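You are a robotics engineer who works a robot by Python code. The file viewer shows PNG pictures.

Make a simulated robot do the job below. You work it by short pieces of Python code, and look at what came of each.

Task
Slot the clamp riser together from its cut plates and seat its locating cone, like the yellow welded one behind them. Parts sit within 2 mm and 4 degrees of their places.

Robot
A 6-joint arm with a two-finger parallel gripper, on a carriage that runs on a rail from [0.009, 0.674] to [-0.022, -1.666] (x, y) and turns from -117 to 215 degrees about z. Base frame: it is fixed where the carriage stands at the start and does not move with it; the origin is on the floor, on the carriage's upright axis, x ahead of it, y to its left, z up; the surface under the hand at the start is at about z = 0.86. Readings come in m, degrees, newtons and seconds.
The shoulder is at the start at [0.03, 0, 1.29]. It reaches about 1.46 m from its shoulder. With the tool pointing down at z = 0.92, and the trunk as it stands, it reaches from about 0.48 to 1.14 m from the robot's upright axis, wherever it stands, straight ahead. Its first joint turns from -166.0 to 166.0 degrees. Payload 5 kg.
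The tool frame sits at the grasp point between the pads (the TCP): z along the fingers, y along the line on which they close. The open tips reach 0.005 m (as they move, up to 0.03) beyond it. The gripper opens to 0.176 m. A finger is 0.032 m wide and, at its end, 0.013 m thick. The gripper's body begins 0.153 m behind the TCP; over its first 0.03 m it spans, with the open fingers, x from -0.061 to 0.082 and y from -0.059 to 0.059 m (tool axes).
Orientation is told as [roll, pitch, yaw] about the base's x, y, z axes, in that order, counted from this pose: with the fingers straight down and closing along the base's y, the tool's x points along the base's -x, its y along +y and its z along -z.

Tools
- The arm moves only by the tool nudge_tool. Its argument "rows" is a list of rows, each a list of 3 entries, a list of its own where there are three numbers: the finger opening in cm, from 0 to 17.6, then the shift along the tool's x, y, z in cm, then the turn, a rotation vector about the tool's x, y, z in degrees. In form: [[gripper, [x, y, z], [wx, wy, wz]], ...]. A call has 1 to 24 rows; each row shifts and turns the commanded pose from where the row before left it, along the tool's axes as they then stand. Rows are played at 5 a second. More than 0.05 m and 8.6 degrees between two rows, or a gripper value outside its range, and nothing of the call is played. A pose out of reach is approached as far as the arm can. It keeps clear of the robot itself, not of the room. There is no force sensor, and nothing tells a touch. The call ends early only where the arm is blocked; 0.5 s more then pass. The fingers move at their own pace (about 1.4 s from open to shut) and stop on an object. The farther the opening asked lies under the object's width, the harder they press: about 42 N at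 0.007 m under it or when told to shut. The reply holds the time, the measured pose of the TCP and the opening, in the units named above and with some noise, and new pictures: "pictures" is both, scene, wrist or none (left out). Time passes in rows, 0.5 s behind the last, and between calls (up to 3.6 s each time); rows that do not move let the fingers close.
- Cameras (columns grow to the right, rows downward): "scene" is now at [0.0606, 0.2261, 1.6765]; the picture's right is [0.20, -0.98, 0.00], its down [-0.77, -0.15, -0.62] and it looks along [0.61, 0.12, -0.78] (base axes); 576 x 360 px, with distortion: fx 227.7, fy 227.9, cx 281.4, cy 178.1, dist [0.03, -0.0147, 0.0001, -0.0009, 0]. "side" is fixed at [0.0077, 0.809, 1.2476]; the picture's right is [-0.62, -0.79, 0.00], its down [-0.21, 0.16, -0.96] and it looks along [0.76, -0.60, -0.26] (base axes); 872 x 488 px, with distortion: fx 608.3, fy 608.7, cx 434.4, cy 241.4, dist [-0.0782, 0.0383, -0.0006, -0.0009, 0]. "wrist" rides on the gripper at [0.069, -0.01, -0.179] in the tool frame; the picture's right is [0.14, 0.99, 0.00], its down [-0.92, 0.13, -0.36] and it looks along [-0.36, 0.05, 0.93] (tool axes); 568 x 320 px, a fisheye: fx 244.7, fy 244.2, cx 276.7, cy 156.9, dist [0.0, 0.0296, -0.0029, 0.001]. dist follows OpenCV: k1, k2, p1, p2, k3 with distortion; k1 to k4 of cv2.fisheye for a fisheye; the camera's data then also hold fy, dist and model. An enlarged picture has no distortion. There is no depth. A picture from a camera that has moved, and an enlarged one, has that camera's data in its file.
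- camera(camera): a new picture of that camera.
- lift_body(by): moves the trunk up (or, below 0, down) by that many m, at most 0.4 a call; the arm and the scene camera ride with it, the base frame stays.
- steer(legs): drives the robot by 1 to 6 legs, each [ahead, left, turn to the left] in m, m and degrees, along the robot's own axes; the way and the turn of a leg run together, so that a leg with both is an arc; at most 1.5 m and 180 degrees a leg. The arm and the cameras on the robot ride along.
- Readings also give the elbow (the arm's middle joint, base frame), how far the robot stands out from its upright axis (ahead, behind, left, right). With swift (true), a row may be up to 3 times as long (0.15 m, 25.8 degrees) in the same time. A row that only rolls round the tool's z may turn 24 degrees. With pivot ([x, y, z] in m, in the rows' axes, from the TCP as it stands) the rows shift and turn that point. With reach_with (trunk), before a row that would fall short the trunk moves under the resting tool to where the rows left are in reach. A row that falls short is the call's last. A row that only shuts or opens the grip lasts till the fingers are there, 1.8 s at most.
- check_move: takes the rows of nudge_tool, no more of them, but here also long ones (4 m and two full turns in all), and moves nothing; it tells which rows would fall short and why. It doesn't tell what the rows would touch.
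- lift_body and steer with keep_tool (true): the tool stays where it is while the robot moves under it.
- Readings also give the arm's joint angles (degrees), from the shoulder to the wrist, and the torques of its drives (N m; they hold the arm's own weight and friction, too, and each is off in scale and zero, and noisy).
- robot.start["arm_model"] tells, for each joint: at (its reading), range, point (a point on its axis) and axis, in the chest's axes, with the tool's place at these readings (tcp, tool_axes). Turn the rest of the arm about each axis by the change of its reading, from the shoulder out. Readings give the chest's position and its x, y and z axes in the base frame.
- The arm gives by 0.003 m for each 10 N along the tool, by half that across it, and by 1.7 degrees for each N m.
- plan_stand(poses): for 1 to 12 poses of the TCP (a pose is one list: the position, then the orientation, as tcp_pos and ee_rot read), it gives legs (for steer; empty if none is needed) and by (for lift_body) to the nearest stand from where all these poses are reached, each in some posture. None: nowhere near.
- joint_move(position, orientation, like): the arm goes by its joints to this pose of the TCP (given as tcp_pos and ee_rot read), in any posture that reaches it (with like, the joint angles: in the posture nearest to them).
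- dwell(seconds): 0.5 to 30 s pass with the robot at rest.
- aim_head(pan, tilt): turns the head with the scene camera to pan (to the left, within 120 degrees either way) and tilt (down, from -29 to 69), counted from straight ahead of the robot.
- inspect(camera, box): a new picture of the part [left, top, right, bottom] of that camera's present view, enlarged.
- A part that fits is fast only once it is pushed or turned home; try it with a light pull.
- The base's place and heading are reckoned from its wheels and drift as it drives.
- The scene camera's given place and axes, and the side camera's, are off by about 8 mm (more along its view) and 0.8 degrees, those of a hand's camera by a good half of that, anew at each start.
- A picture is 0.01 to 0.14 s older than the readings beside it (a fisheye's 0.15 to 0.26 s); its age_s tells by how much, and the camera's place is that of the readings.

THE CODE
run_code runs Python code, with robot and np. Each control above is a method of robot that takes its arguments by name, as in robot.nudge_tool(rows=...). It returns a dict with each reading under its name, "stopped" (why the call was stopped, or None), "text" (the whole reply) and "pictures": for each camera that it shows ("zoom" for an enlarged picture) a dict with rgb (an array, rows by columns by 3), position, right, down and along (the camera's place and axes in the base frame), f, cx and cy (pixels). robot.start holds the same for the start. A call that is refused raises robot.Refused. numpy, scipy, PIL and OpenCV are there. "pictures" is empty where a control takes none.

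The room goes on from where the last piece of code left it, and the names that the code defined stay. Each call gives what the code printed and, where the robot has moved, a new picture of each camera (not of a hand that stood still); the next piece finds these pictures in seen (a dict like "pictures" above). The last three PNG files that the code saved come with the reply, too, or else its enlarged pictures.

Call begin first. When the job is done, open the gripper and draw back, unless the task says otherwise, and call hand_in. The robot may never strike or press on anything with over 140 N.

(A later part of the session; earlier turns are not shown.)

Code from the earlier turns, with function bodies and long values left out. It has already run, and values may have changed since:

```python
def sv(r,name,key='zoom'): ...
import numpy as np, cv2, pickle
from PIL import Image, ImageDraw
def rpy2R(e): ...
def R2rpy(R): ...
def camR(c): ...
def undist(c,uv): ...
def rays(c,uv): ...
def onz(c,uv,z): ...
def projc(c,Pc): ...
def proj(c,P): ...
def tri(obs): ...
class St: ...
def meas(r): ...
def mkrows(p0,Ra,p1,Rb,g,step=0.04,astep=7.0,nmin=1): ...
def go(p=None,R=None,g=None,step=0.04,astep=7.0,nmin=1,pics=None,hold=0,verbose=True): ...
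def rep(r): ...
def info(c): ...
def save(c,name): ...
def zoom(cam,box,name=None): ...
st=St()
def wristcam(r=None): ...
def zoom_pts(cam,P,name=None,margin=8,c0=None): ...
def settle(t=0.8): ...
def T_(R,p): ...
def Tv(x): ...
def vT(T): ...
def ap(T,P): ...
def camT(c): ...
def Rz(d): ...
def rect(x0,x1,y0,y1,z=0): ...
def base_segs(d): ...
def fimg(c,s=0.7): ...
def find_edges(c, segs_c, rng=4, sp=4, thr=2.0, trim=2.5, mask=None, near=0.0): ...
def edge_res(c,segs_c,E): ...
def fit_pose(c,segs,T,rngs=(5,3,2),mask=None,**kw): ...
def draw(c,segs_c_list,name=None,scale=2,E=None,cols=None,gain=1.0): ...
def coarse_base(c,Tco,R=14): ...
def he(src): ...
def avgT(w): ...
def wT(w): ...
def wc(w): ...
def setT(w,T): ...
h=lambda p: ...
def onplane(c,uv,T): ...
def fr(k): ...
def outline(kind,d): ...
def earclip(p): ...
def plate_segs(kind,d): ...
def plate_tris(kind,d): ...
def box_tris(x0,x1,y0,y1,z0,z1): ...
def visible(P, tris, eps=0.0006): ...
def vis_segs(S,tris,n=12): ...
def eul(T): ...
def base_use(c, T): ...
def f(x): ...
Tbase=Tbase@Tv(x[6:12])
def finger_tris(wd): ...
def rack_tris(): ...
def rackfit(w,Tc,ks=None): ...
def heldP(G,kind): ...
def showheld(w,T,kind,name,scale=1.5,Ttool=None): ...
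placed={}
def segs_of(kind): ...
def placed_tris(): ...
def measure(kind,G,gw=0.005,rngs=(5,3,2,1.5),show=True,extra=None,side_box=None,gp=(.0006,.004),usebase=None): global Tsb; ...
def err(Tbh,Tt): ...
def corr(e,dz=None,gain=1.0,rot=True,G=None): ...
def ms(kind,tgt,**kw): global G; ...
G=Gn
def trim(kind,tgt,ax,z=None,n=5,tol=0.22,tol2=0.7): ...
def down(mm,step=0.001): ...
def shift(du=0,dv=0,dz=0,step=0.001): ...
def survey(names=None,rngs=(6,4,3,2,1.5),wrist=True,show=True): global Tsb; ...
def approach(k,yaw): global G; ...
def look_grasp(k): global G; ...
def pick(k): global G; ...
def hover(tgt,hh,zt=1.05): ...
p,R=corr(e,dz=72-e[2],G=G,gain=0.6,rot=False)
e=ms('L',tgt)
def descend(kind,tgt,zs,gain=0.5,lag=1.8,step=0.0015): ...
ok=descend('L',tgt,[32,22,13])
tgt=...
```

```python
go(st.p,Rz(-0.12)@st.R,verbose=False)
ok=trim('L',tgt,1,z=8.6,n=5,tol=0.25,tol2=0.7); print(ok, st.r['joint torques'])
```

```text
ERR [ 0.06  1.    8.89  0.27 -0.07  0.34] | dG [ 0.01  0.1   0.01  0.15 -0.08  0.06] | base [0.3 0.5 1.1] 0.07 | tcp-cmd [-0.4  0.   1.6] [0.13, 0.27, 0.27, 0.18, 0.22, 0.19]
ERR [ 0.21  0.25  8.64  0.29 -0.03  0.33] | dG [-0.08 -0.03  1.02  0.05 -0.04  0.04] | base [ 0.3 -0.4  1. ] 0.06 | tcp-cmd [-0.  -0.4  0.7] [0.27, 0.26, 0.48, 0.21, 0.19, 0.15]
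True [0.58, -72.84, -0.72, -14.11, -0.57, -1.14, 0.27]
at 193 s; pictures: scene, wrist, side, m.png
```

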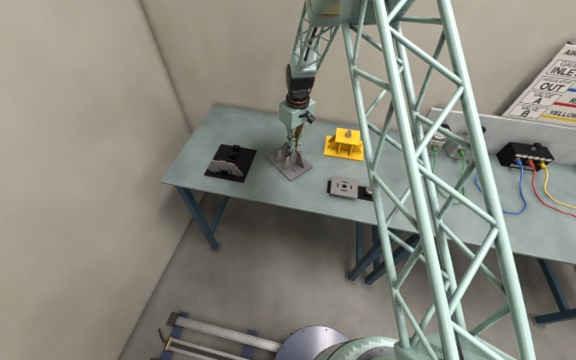

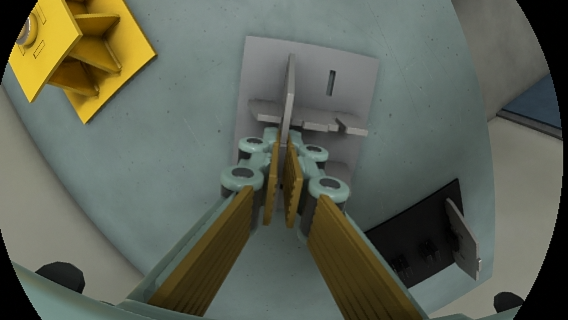

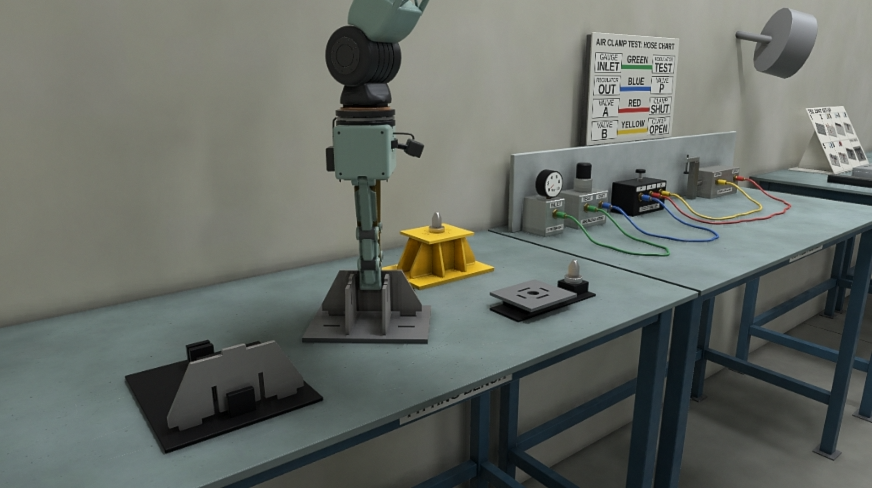

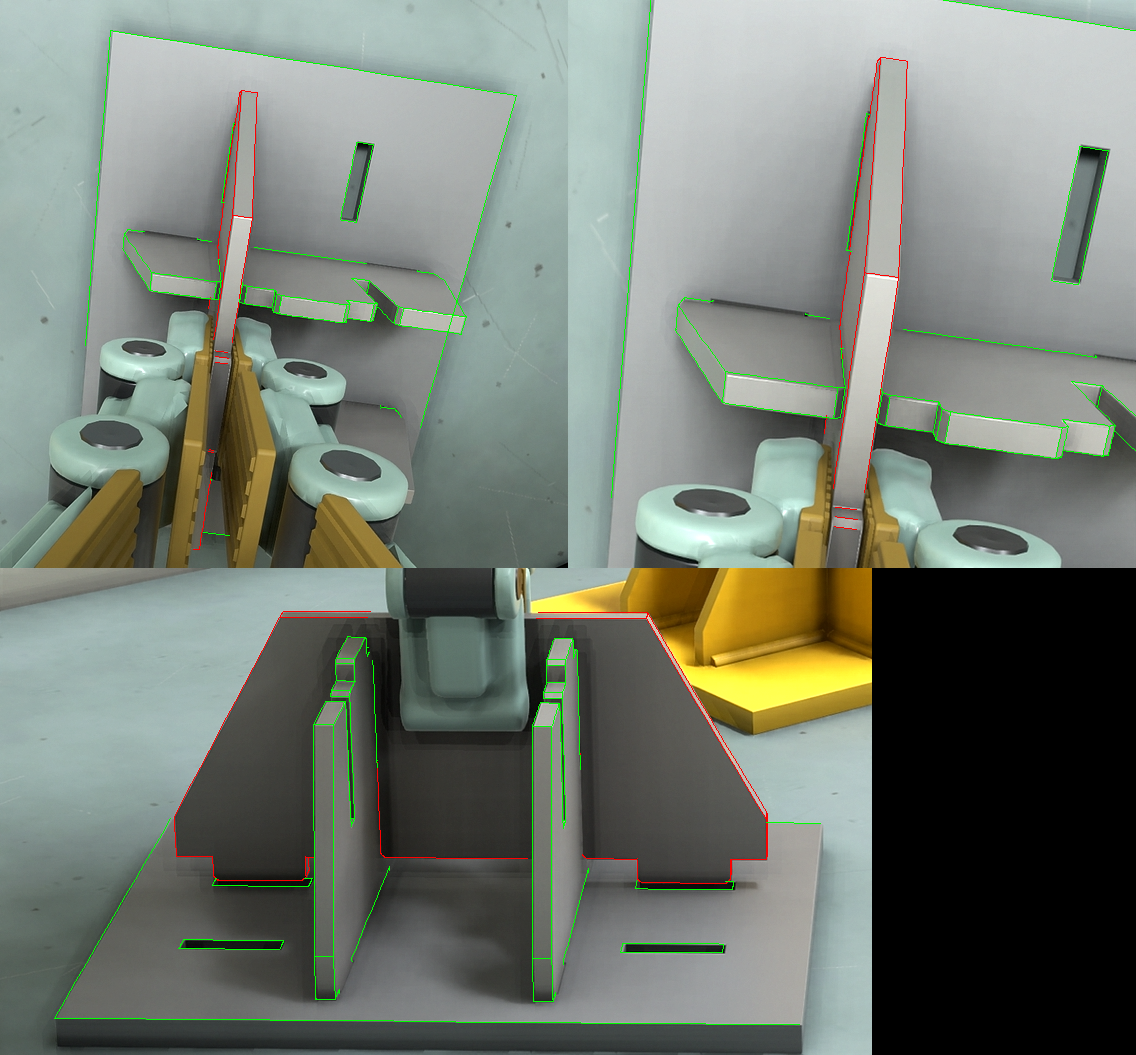

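```python
go(st.p+Tbase[:3,:3]@[-0.0001,-0.00015,0],Rz(-0.15)@st.R,verbose=False); settle(0.5); e=ms('L',tgt,show=False)
descend('L',tgt,[5.0],step=0.001)
```

```text
ERR [ 0.05 -0.2   8.37  0.19  0.03 -0.17] | dG [ 0.13 -0.   -0.78 -0.02 -0.01 -0.01] | base [0.3 0.1 0. ] 0.06 | tcp-cmd [-0.1 -0.4  0.6] [0.28, 0.27, 0.49, 0.25, 0.19, 0.15]
ERR [-0.15 -0.09  4.9   0.09  0.01 -0.01] | dG [-0.06  0.   -0.59 -0.09 -0.04  0.04] | base [0.6 1.  0.2] 0.07 | tcp-cmd [-0.2  0.5  1.4] [0.2, 0.31, 0.41, 0.25, 0.19, 0.15]
   tq [0.27, -72.55, -0.37, -15.43, -0.38, -1.15, 0.06]
at 196 s; pictures: scene, wrist, side, m.png
```

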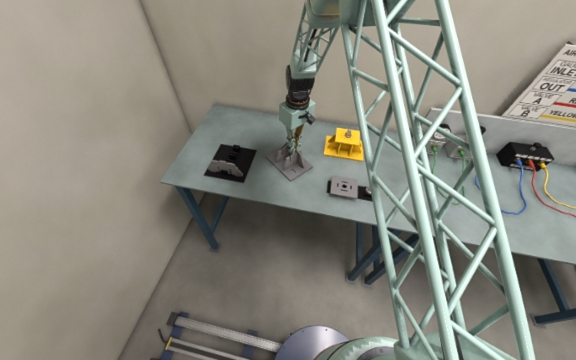

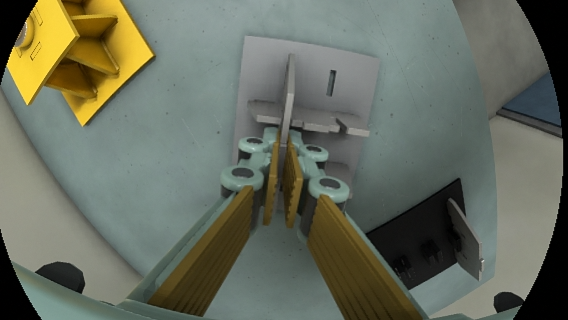

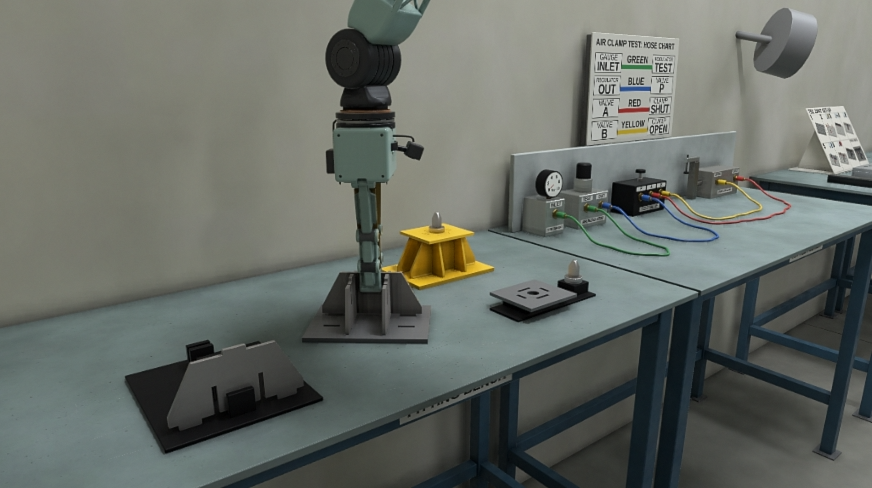

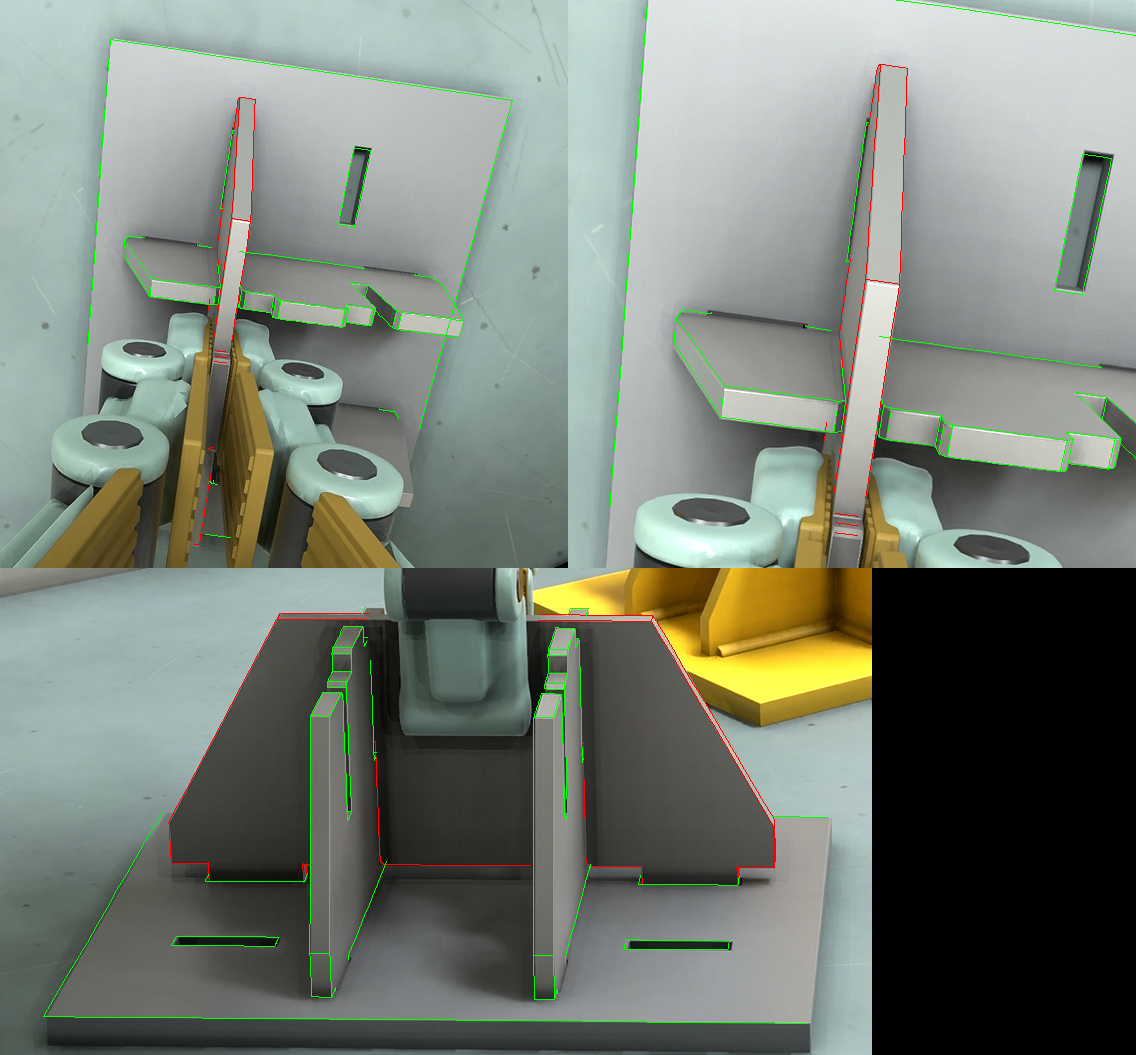

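```python
shift(0,0,-5.6); e=ms('L',tgt,show=False); print(st.r['joint torques'])
def release(name,kind,T):
    shift(0,0,0.5)
    go(g=1.0,hold=3,verbose=False); go(g=1.6,hold=2,verbose=False)
    go(st.p+[0,0,0.045],step=0.008,verbose=False); go(st.p+[0,0,0.035],step=0.02,verbose=False)
    placed[name]=(kind,T)
    go([Tbase[0,3]+.01,Tbase[1,3]+.01,1.02],g=12,hold=3,verbose=False); settle()
    survey()
if e[2]<0.9: release('L2','L',T_(np.eye(3),[-0.0002,-0.022,0.0004]))
```

```text
ERR [ 0.51  0.16 -1.49  0.27 -0.6  -0.08] | dG [ 0.85  0.11 -0.75 -0.   -0.42 -0.03] | base [ 0.2 -0.3  0.6] -0.04 | tcp-cmd [-0.6 -1.1  1.4] [0.21, 0.26, 0.38, 0.35, 0.2, 0.3]
[0.8, -69.15, -1.21, -14.39, -0.54, -1.07, 0.16]
S1 [ 0.04 -0.42  0.34 -0.14 -0.09  0.02]
S2 [ 0.06 -0.21  0.28 -0.01 -0.14  0.  ]
L2 [-0.17 -0.65  0.25 -0.29 -0.03 -0.05]
base moved (side) [-0.43  1.19  0.62  0.06  0.03 -0.14] (wrist) [-0.42  0.19  0.32 -0.09  0.13 -0.05]
at 205 s; pictures: scene, wrist, side, m.png
```

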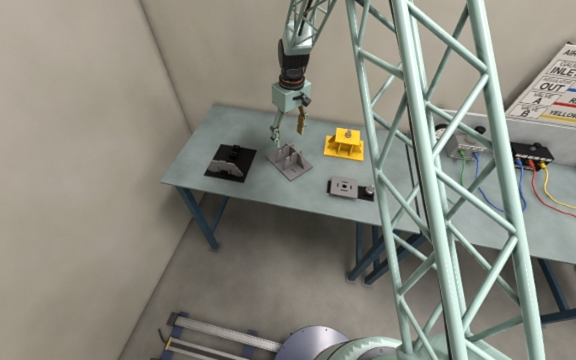

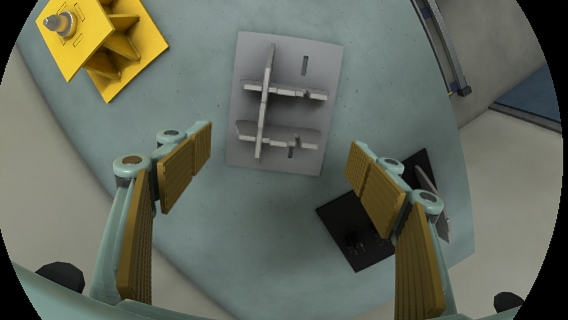

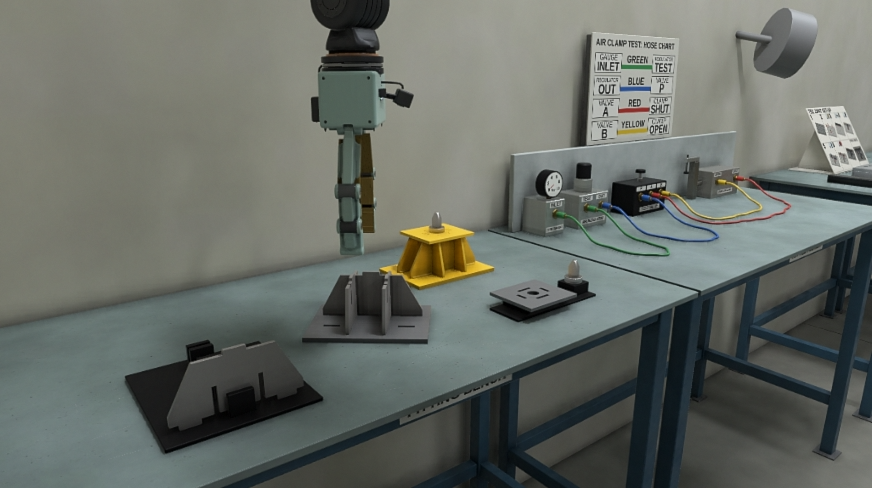

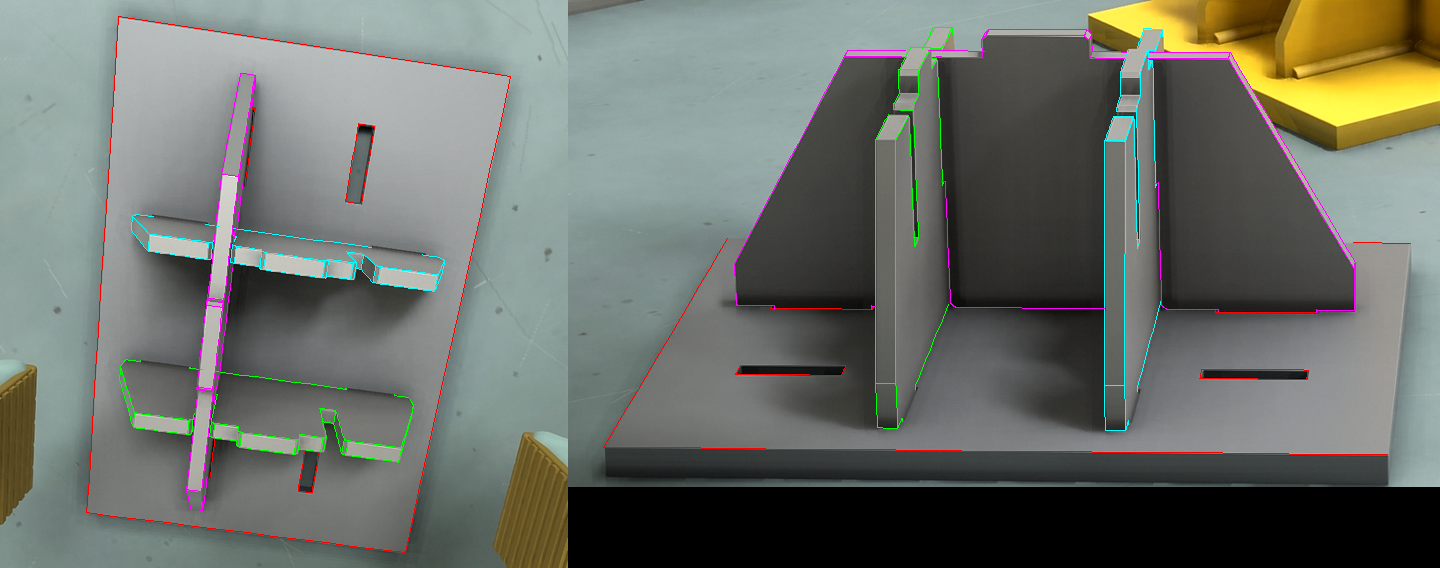

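```python
Tsb=st.sv['Ts'].copy(); Tbase=Tbase@T_(Rz(-0.06),[-0.0005,0,0])
approach('L1',89.26)
```

```text
t 209.4 tcp [0.6624 0.597  0.9907] err mm [1.4 2.  0.7] rot [0.0, 0.0, 89.2] rerr [ 0.    0.   -0.06] w 0.02
above 0.1645442701401585 [1.6145 2.4746 1.4016] [ 0.015  -0.0317 89.0981]
t 211.2 tcp [0.6623 0.5945 0.9406] err mm [ 1.3 -0.5  0.6] rot [0.0, 0.0, 89.2] rerr [ 0.    0.   -0.06] w 0.02
0.170806736223315 G [ 0.2192  2.3726 67.3827] [[-1.0, 0.003, -0.0002], [0.003, 1.0, -0.0005], [0.0002, -0.0005, -1.0]]
at 211 s; pictures: scene, wrist, side, fit.png
```

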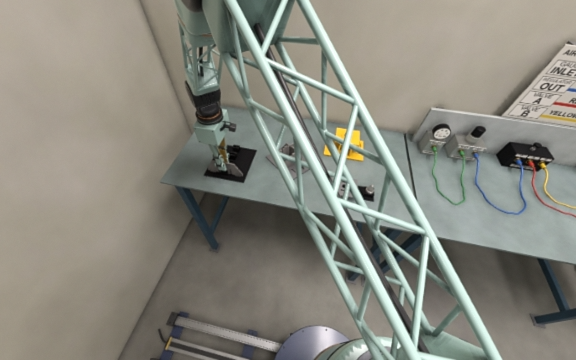

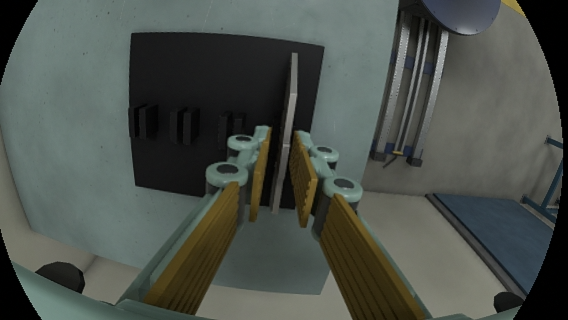

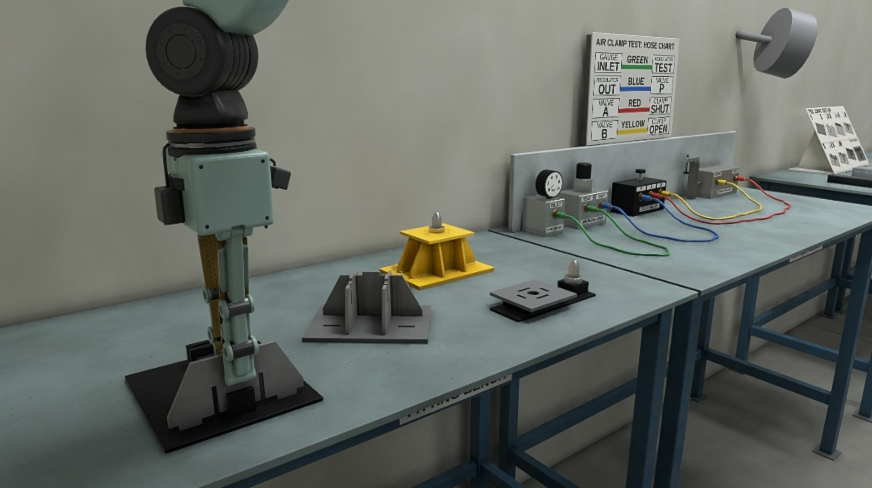

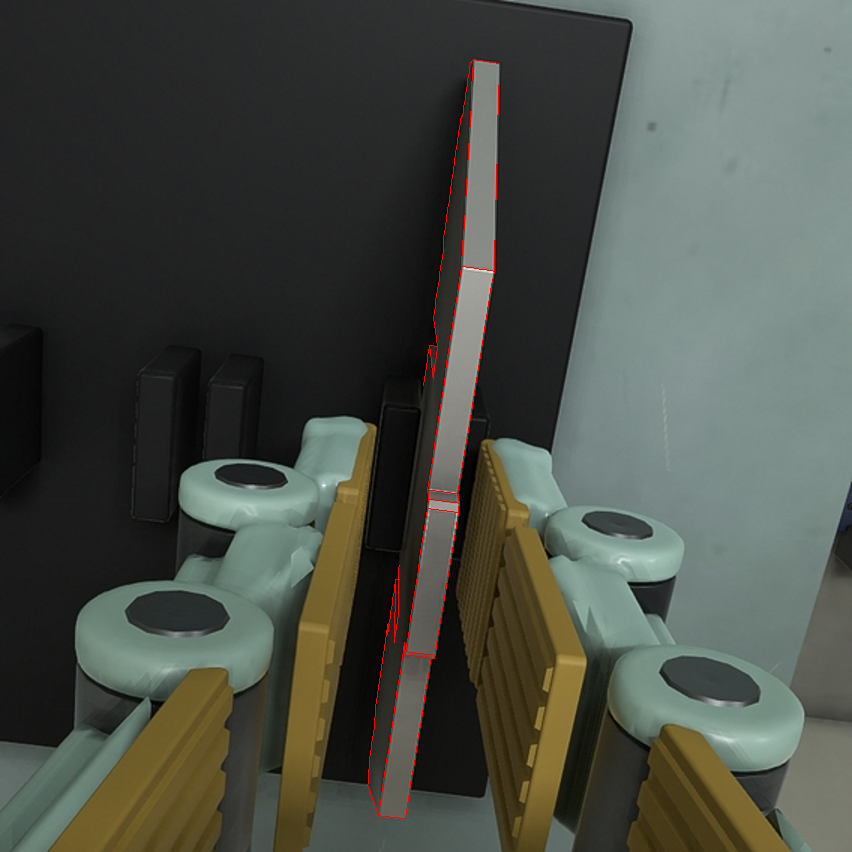

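```python
for i in range(3):
    if abs(G[1,3])<0.0006: break
    go(st.p+st.R@np.array([G[0,3],G[1,3],0])*0.8,step=0.001,verbose=False); settle(0.5); look_grasp('L1')
assert abs(G[1,3])<0.001
pick('L1'); tgt=T_(np.eye(3),[0,0.0218,0]); hover(tgt,0.088,zt=1.055)
e=ms('L',tgt,rngs=(6,5,4,2,1.5)); e=ms('L',tgt)
```

```text
0.16917817344374142 G [ 0.6204 -0.4457 68.5129] [[-1.0, 0.0028, 0.0], [0.0028, 1.0, -0.0002], [-0.0, -0.0002, -1.0]]
t 215.6 tcp [0.661  0.5944 0.941 ] err mm [ 1.9 -0.5  1. ] rot [0.0, 0.0, 89.2] rerr [ 0.    0.   -0.06] w 0.0048
t 219.1 tcp [0.6608 0.5948 1.0522] err mm [ 1.7 -0.1  0.2] rot [0.0, 0.1, 88.9] rerr [-0.1   0.   -0.36] w 0.0048
[0.7809 0.3402 1.0225] [ 0.2426 -0.0906 50.1295]
t 223.3 tcp [0.7796 0.3393 1.0232] err mm [-1.3 -0.9  0.7] rot [0.4, -0.2, 50.0] rerr [ 0.18  0.05 -0.13] w 0.0048
ERR [-1.35 -0.5  87.46  0.   -0.04 -0.14] | dG [ 0.13  0.11 -0.86 -0.16  0.02  0.  ] | base [-0.2  1.2  0.1] 0.03 | tcp-cmd [-1.3 -0.9  0.7] [0.16, 0.13, 0.32, 0.16, 0.12, 0.12]
ERR [-1.35 -0.5  87.46 -0.   -0.04 -0.14] | dG [ 0.07  0.06 -0.46 -0.08  0.01  0.  ] | base [-0.2  1.2  0. ] 0.03 | tcp-cmd [-1.3 -0.9  0.7] [0.15, 0.13, 0.31, 0.16, 0.12, 0.12]
at 223 s; pictures: scene, wrist, side, fit.png, m.png
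```

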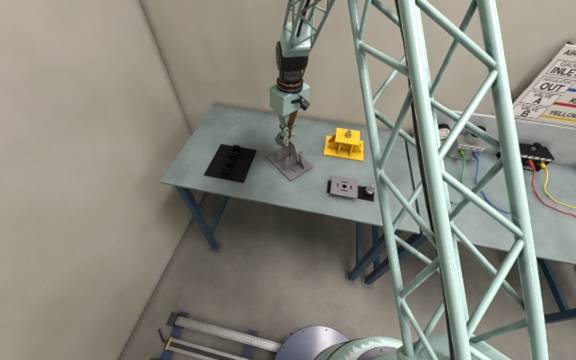

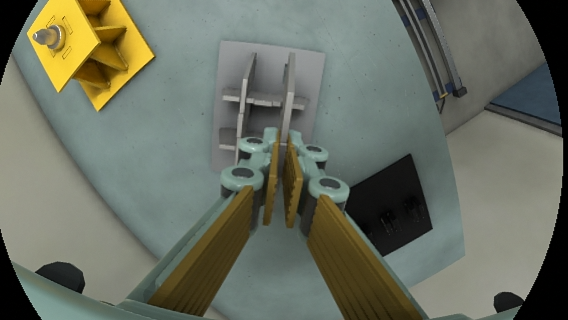

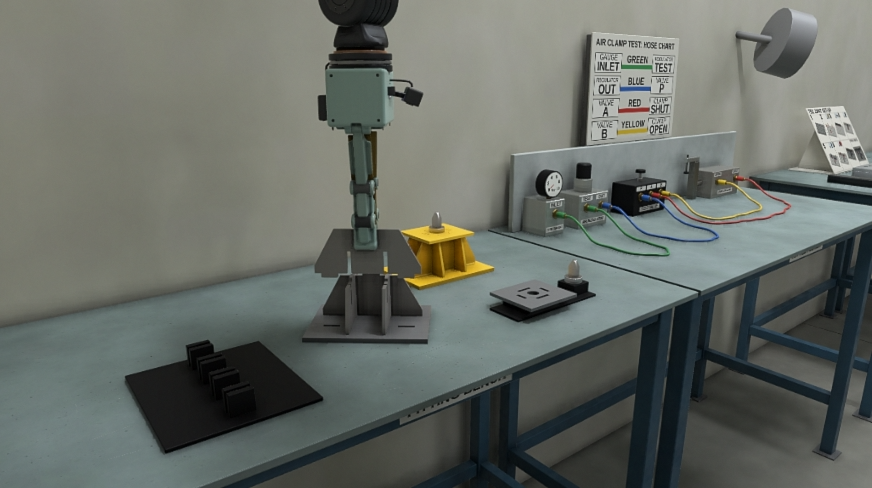

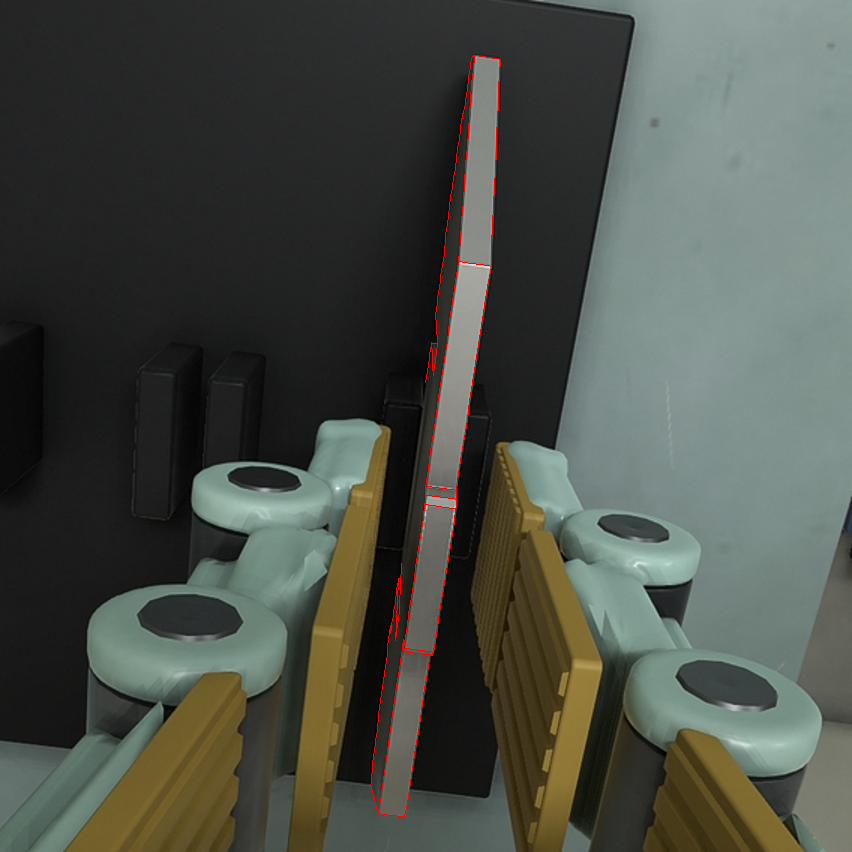

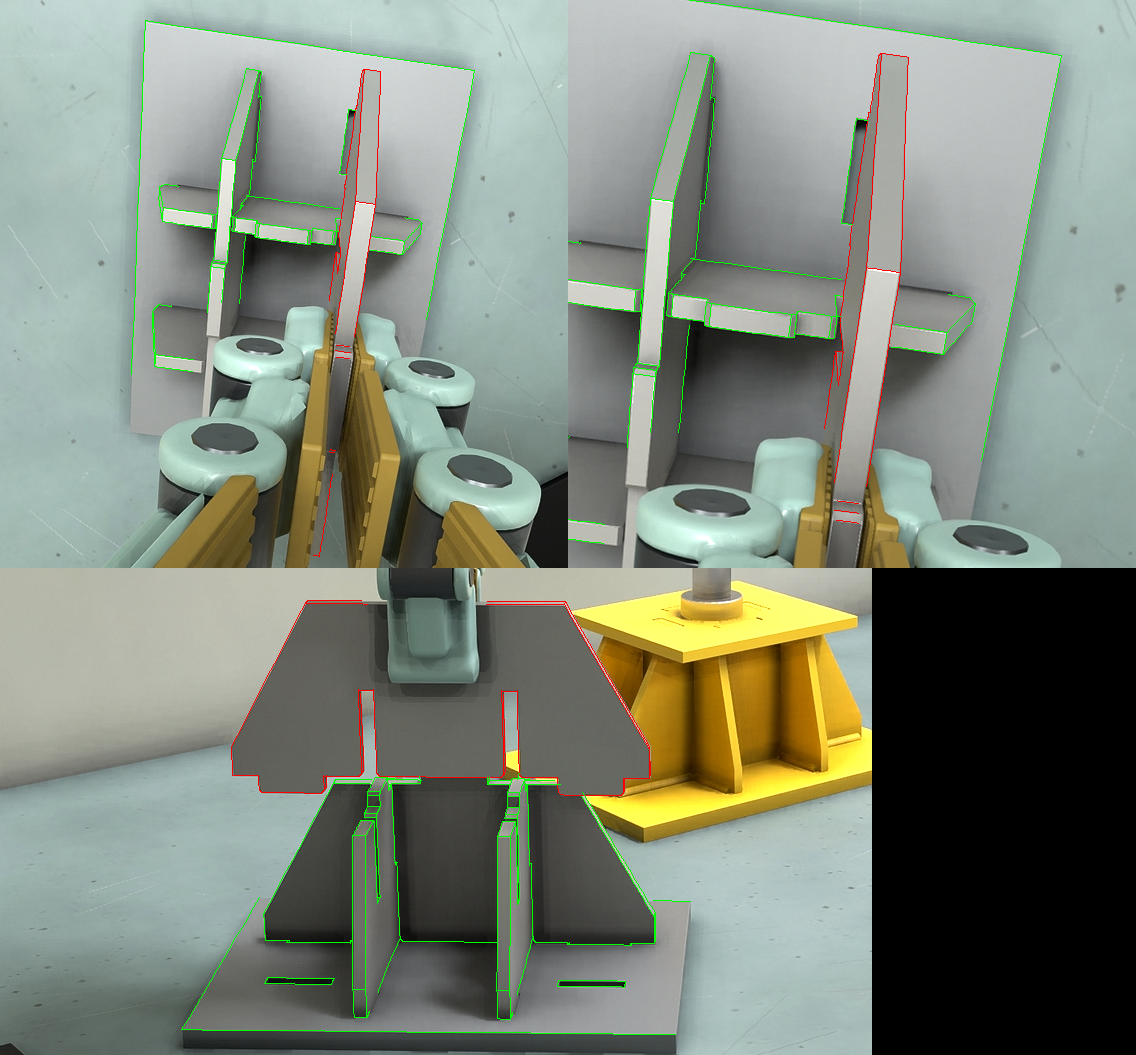

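```python
p,R=corr(e,dz=76-e[2],G=G,gain=0.6,rot=False); go(p,R,step=0.003,verbose=False); settle(0.5); e=ms('L',tgt)
descend('L',tgt,[72])
ok=trim('L',tgt,1,z=72,n=4,tol=0.5,tol2=0.7); print(ok)
if ok: ok=descend('L',tgt,[65,52,38,31,20,12,8.8])
```

```text
ERR [ 0.29  0.06 76.25  0.03 -0.03 -0.17] | dG [ 0.09  0.03 -0.2  -0.04 -0.03 -0.01] | base [ 0.1  0.4 -0.4] 0.0 | tcp-cmd [ 0.3 -0.6  0. ] [0.16, 0.12, 0.33, 0.15, 0.12, 0.11]
ERR [ 1.29 -0.67 72.07  0.02 -0.03 -0.16] | dG [-0.05  0.07  0.01 -0.    0.01  0.  ] | base [0.3 0.9 0.5] 0.02 | tcp-cmd [ 1.7 -0.6  0.3] [0.22, 0.25, 0.36, 0.19, 0.13, 0.12]
   tq [0.2, -69.34, 0.28, -15.95, -0.24, -0.75, 0.05]
ERR [ 0.63 -0.   71.87 -0.01 -0.01 -0.16] | dG [ 0.04 -0.01 -0.16 -0.02  0.01 -0.01] | base [-0.2 -0.2  0.1] 0.02 | tcp-cmd [ 0.5 -0.1  1.9] [0.19, 0.15, 0.33, 0.18, 0.13, 0.12]
True
ERR [-1.4  -0.06 64.26  0.01 -0.02 -0.14] | dG [ 0.02 -0.01 -0.31 -0.01  0.02  0.01] | base [-0.6  0.3 -0.1] 0.04 | tcp-cmd [ 0.2 -1.9 -1. ] [0.19, 0.13, 0.37, 0.13, 0.13, 0.11]
   tq [-0.69, -68.99, -0.1, -15.7, -0.44, -1.11, 0.13]
ERR [ 0.52 -0.06 53.63  0.04 -0.06 -0.16] | dG [ 0.02  0.01  0.26 -0.   -0.01 -0.01] | base [0.  0.6 0.4] 0.03 | tcp-cmd [0.6 0.  1.7] [0.2, 0.22, 0.39, 0.17, 0.13, 0.12]
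   tq [-0.75, -69.5, 0.2, -15.07, -0.31, -0.87, 0.08]
ERR [ 0.36  0.34 36.71  0.05 -0.04 -0.18] | dG [-0.06  0.01  0.23  0.   -0.    0.01] | base [ 0.9 -0.1  0.7] -0.01 | tcp-cmd [ 0.8 -0.6 -0.1] [0.22, 0.18, 0.47, 0.16, 0.17, 0.13]
   tq [-0.54, -70.07, 0.1, -14.97, -0.51, -0.91, 0.14]
ERR [ 0.32  0.28 31.6   0.04 -0.05 -0.16] | dG [-0.04  0.01  0.16  0.01  0.02  0.01] | base [0.3 0.8 0.5] 0.03 | tcp-cmd [0.8 0.9 1.2] [0.29, 0.18, 0.53, 0.17, 0.19, 0.13]
   tq [-1.28, -70.27, -0.94, -14.08, -0.21, -1.1, 0.07]
ERR [ 0.46  0.39 19.87 -0.02 -0.25 -0.19] | dG [-0.06  0.01 -0.44  0.01  0.   -0.03] | base [-0.1  0.8 -0.8] -0.02 | tcp-cmd [-0.2  0.8 -0.3] [0.27, 0.18, 0.46, 0.2, 0.13, 0.1]
   tq [-1.49, -70.62, -0.34, -15.24, -0.11, -0.87, 0.09]
ERR [ 0.14  0.48 11.75 -0.01 -0.31 -0.17] | dG [-0.34 -0.02 -0.07  0.    0.04  0.02] | base [0.7 0.6 0.5] -0.03 | tcp-cmd [ 0.9  0.8 -0. ] [0.21, 0.18, 0.54, 0.16, 0.15, 0.15]
   tq [-0.31, -70.36, -0.24, -14.22, -0.38, -0.74, 0.04]
ERR [ 0.23  0.46  9.4   0.16 -0.29 -0.16] | dG [-0.06  0.1   0.29  0.18  0.02  0.05] | base [0.4 1.  0.1] -0.04 | tcp-cmd [1.  1.5 0.2] [0.28, 0.35, 0.51, 0.2, 0.15, 0.16]
   tq [-0.51, -70.15, -1.0, -14.55, -0.43, -0.89, 0.15]
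at 242 s; pictures: scene, wrist, side, m.png
```

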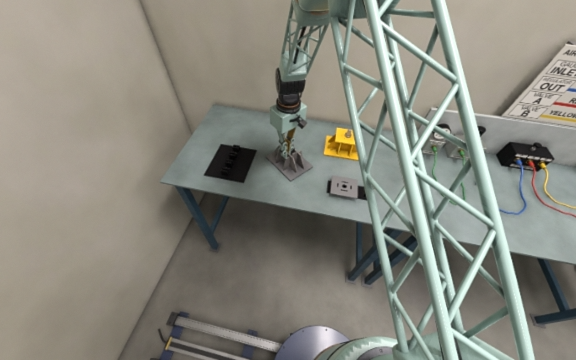

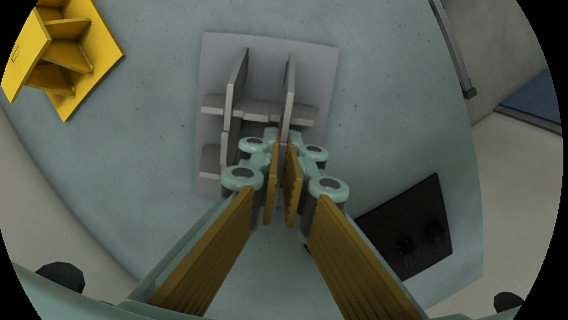

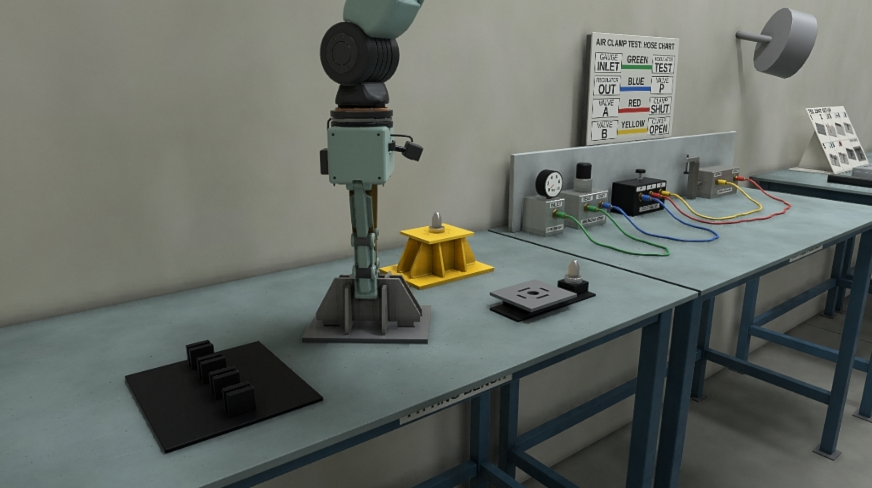

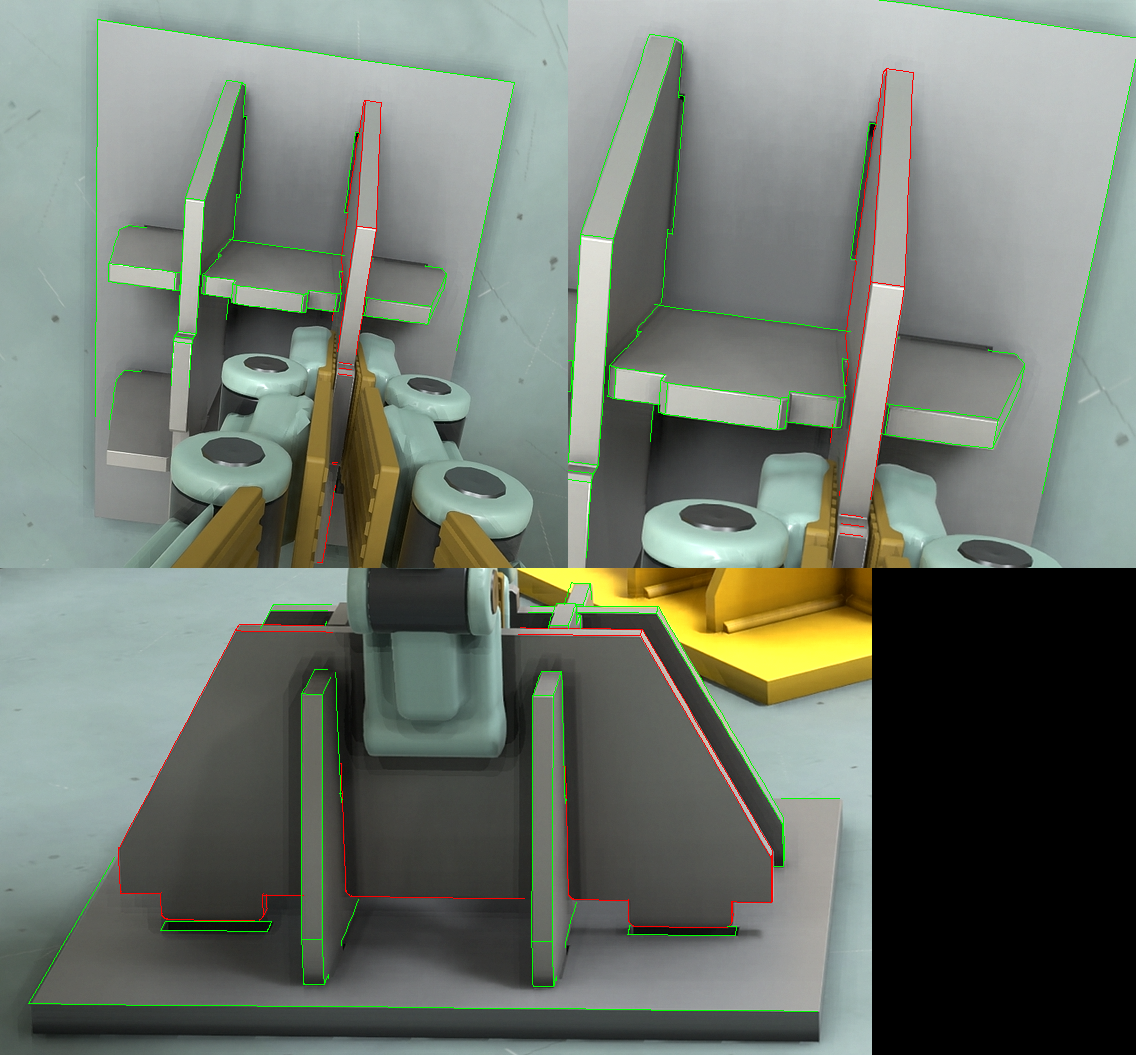

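```python
tgt=T_(np.eye(3),[0,0.022,0]); st.e=st.e+[0,-.2,0,0,0,0]
descend('L',tgt,[5.0],gain=0.8,step=0.001)
```

```text
ERR [-0.03  0.25  4.16  0.03 -0.33 -0.07] | dG [-0.08 -0.03 -0.06 -0.   -0.06  0.04] | base [0.4 0.  0.6] -0.03 | tcp-cmd [0.6 1.3 0. ] [0.32, 0.37, 0.52, 0.26, 0.15, 0.17]
   tq [-0.49, -71.14, -1.28, -14.61, -0.11, -1.01, 0.22]
at 244 s; pictures: scene, wrist, side, m.png
```

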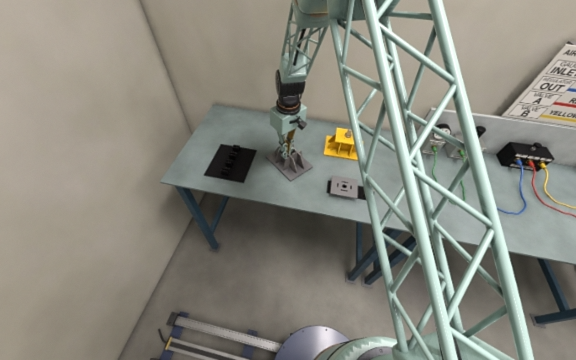

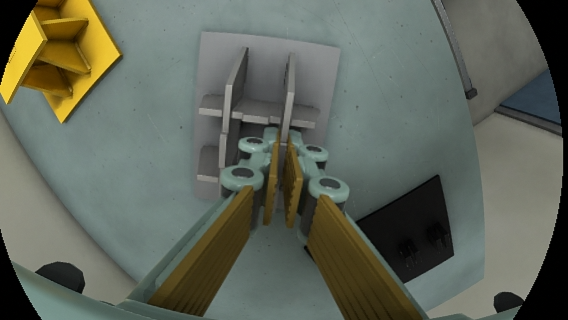

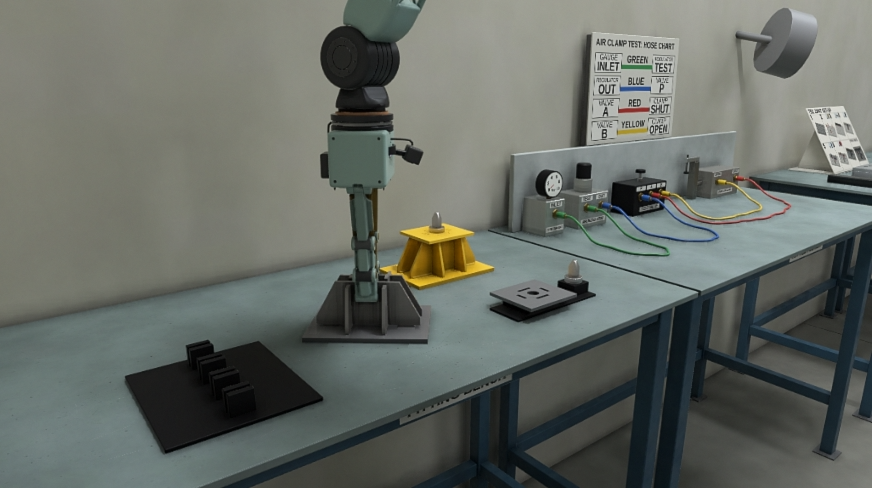

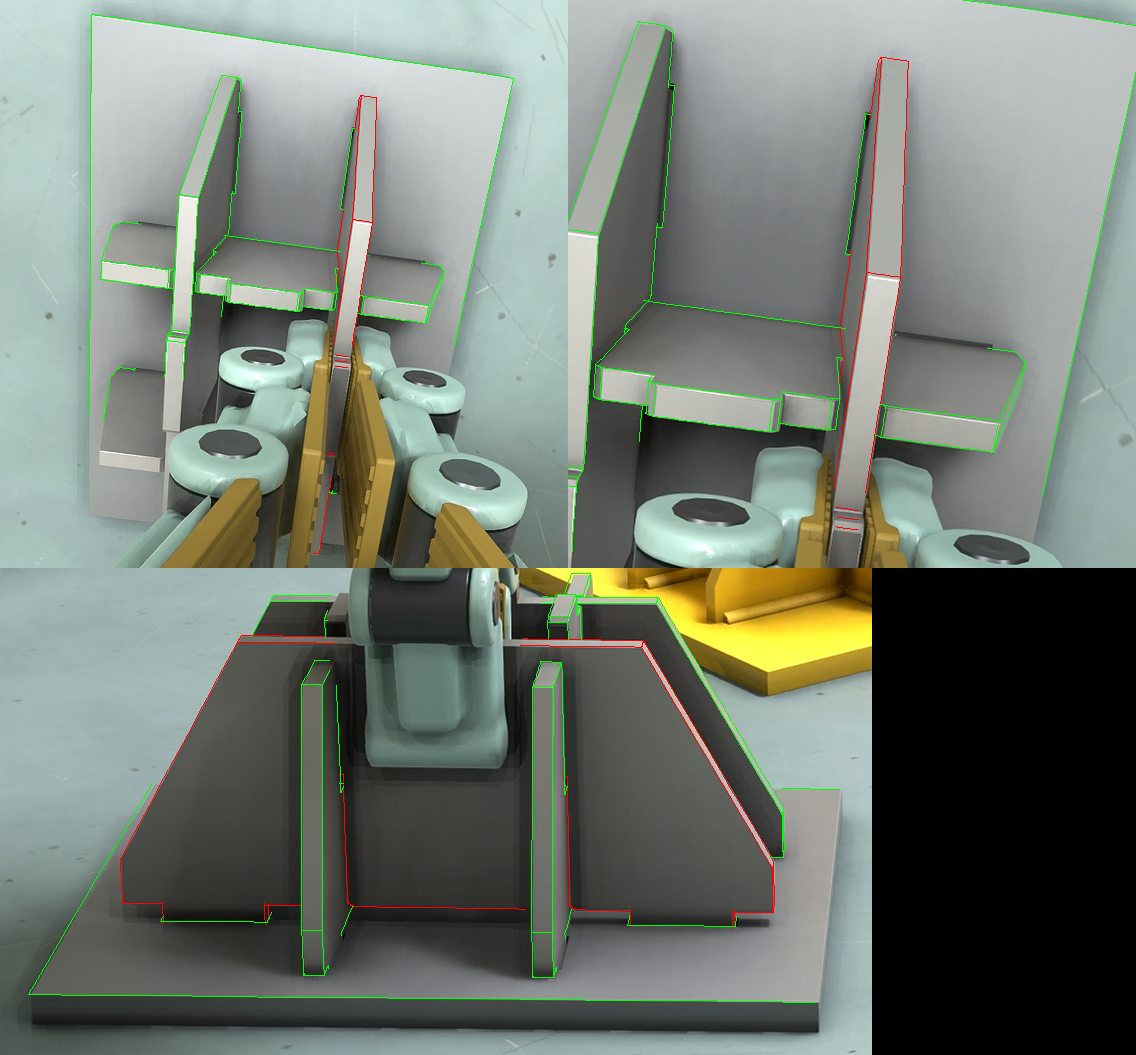

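```python
shift(0,-0.1,-4.8); e=ms('L',tgt,show=False); print(st.r['joint torques'])
if e[2]<0.9: release('L1','L',T_(np.eye(3),[0,0.022,0.0003]))
```

```text
ERR [ 0.04 -0.08  0.35 -0.1  -0.1  -0.08] | dG [ 0.24 -0.18 -0.49 -0.12 -0.04 -0.03] | base [ 0.4  1.3 -0.3] 0.01 | tcp-cmd [0.4 1.1 1.6] [0.26, 0.38, 0.39, 0.21, 0.13, 0.15]
[-0.61, -71.05, 0.24, -14.56, -0.29, -1.25, 0.07]
S1 [ 0.15 -0.31  0.33 -0.14 -0.05 -0.13]
S2 [-0.02 -0.05  0.28 -0.04  0.04 -0.19]
L2 [ 0.38 -0.7   0.26 -0.35 -0.03 -0.08]
L1 [ 0.34 -0.09  0.27 -0.23 -0.02 -0.13]
base moved (side) [ 0.17  0.18  0.07  0.01  0.   -0.04] (wrist) [-0.11  0.26 -0.76 -0.02  0.06 -0.1 ]
at 254 s; pictures: scene, wrist, side, m.png
```

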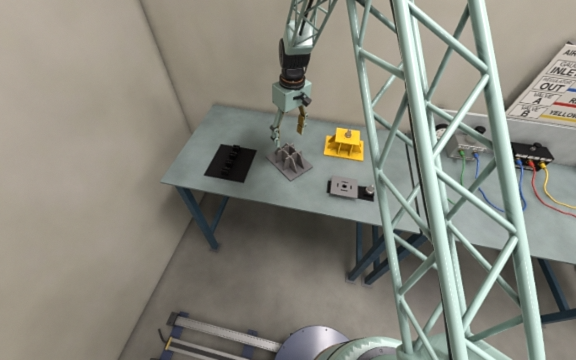

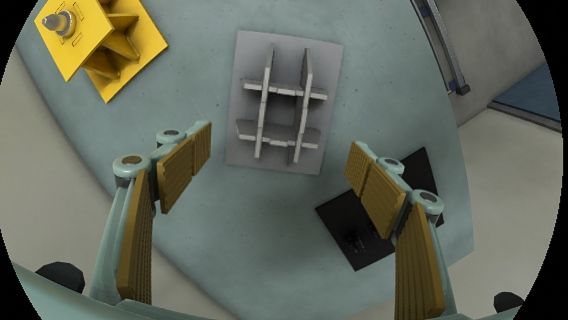

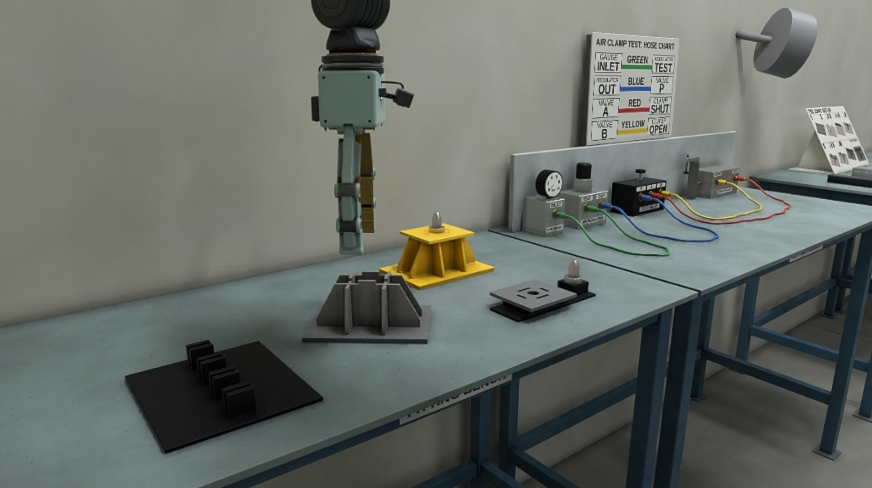

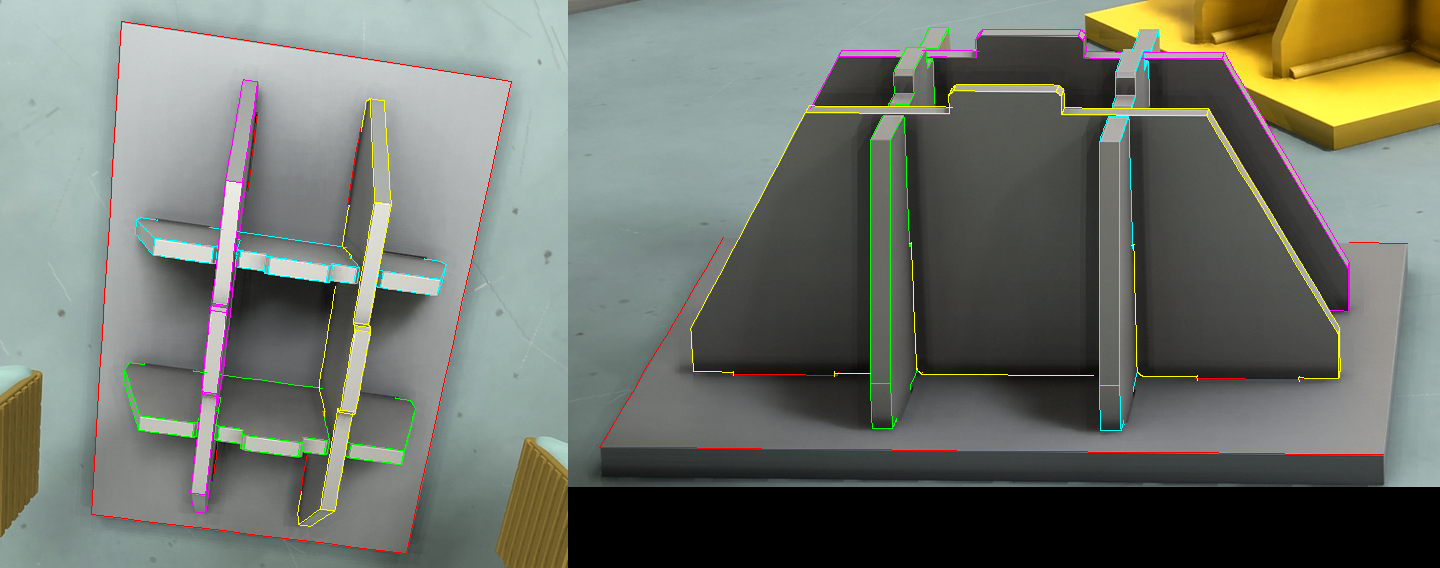

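```python
Tsb=st.sv['Ts'].copy()
topP=np.array([[x,y,z] for x in(0.63,0.73) for y in(0.005,0.13) for z in(0.875,0.89)])
coneP=np.array([[x,y,z] for x in(0.645,0.70) for y in(-0.05,0.005) for z in(0.87,0.94)])
yelP=np.array([[x,y,z] for x in(0.87,0.99) for y in(0.01,0.15) for z in(0.93,0.99)])
go([0.80,0.30,1.08],verbose=False)
go([0.90,0.08,1.09],[0,0,0],g=17,verbose=False); rep(settle()); yv=zoom_pts('wrist',yelP,'a.png')
tv=[];cv=[]
for p,e_ in [([0.68,0.05,1.0],[0,0,0]),([0.68,0.03,1.0],[0,0,80]),([0.68,0.03,1.0],[0,0,-80])]:
    go([st.p[0],st.p[1],max(st.p[2],1.0)],verbose=False); go([p[0],p[1],st.p[2]],verbose=False); go(p,e_,verbose=False); rep(settle())
    tv.append(zoom_pts('wrist',topP,margin=4)); cv.append(zoom_pts('wrist',coneP,margin=4))
W=Image.new('RGB',(568*3,568*2))
for i in range(3): W.paste(Image.fromarray(tv[i]['rgb']),(568*i,0)); W.paste(Image.fromarray(cv[i]['rgb']),(568*i,568))
W.save('b.png')
```

```text
t 257.6 tcp [0.9021 0.0806 1.0915] err mm [2.1 0.6 1.5] rot [0.1, 0.1, -0.4] rerr [ 0.1  0.1 -0.4] w 0.1704
t 261.5 tcp [0.6793 0.0522 1.0022] err mm [-0.7  2.2  2.2] rot [0.1, 0.1, -0.5] rerr [ 0.1  0.1 -0.5] w 0.1704
t 266.0 tcp [0.6791 0.0307 1.0002] err mm [-0.9  0.7  0.2] rot [0.2, -0.3, 79.6] rerr [ 0.33  0.14 -0.4 ] w 0.1704
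t 272.3 tcp [0.6796 0.0313 1.0013] err mm [-0.4  1.3  1.3] rot [-0.1, 0.2, -80.3] rerr [ 0.18  0.13 -0.3 ] w 0.1704
at 272 s; pictures: scene, wrist, side, a.png, b.png
```

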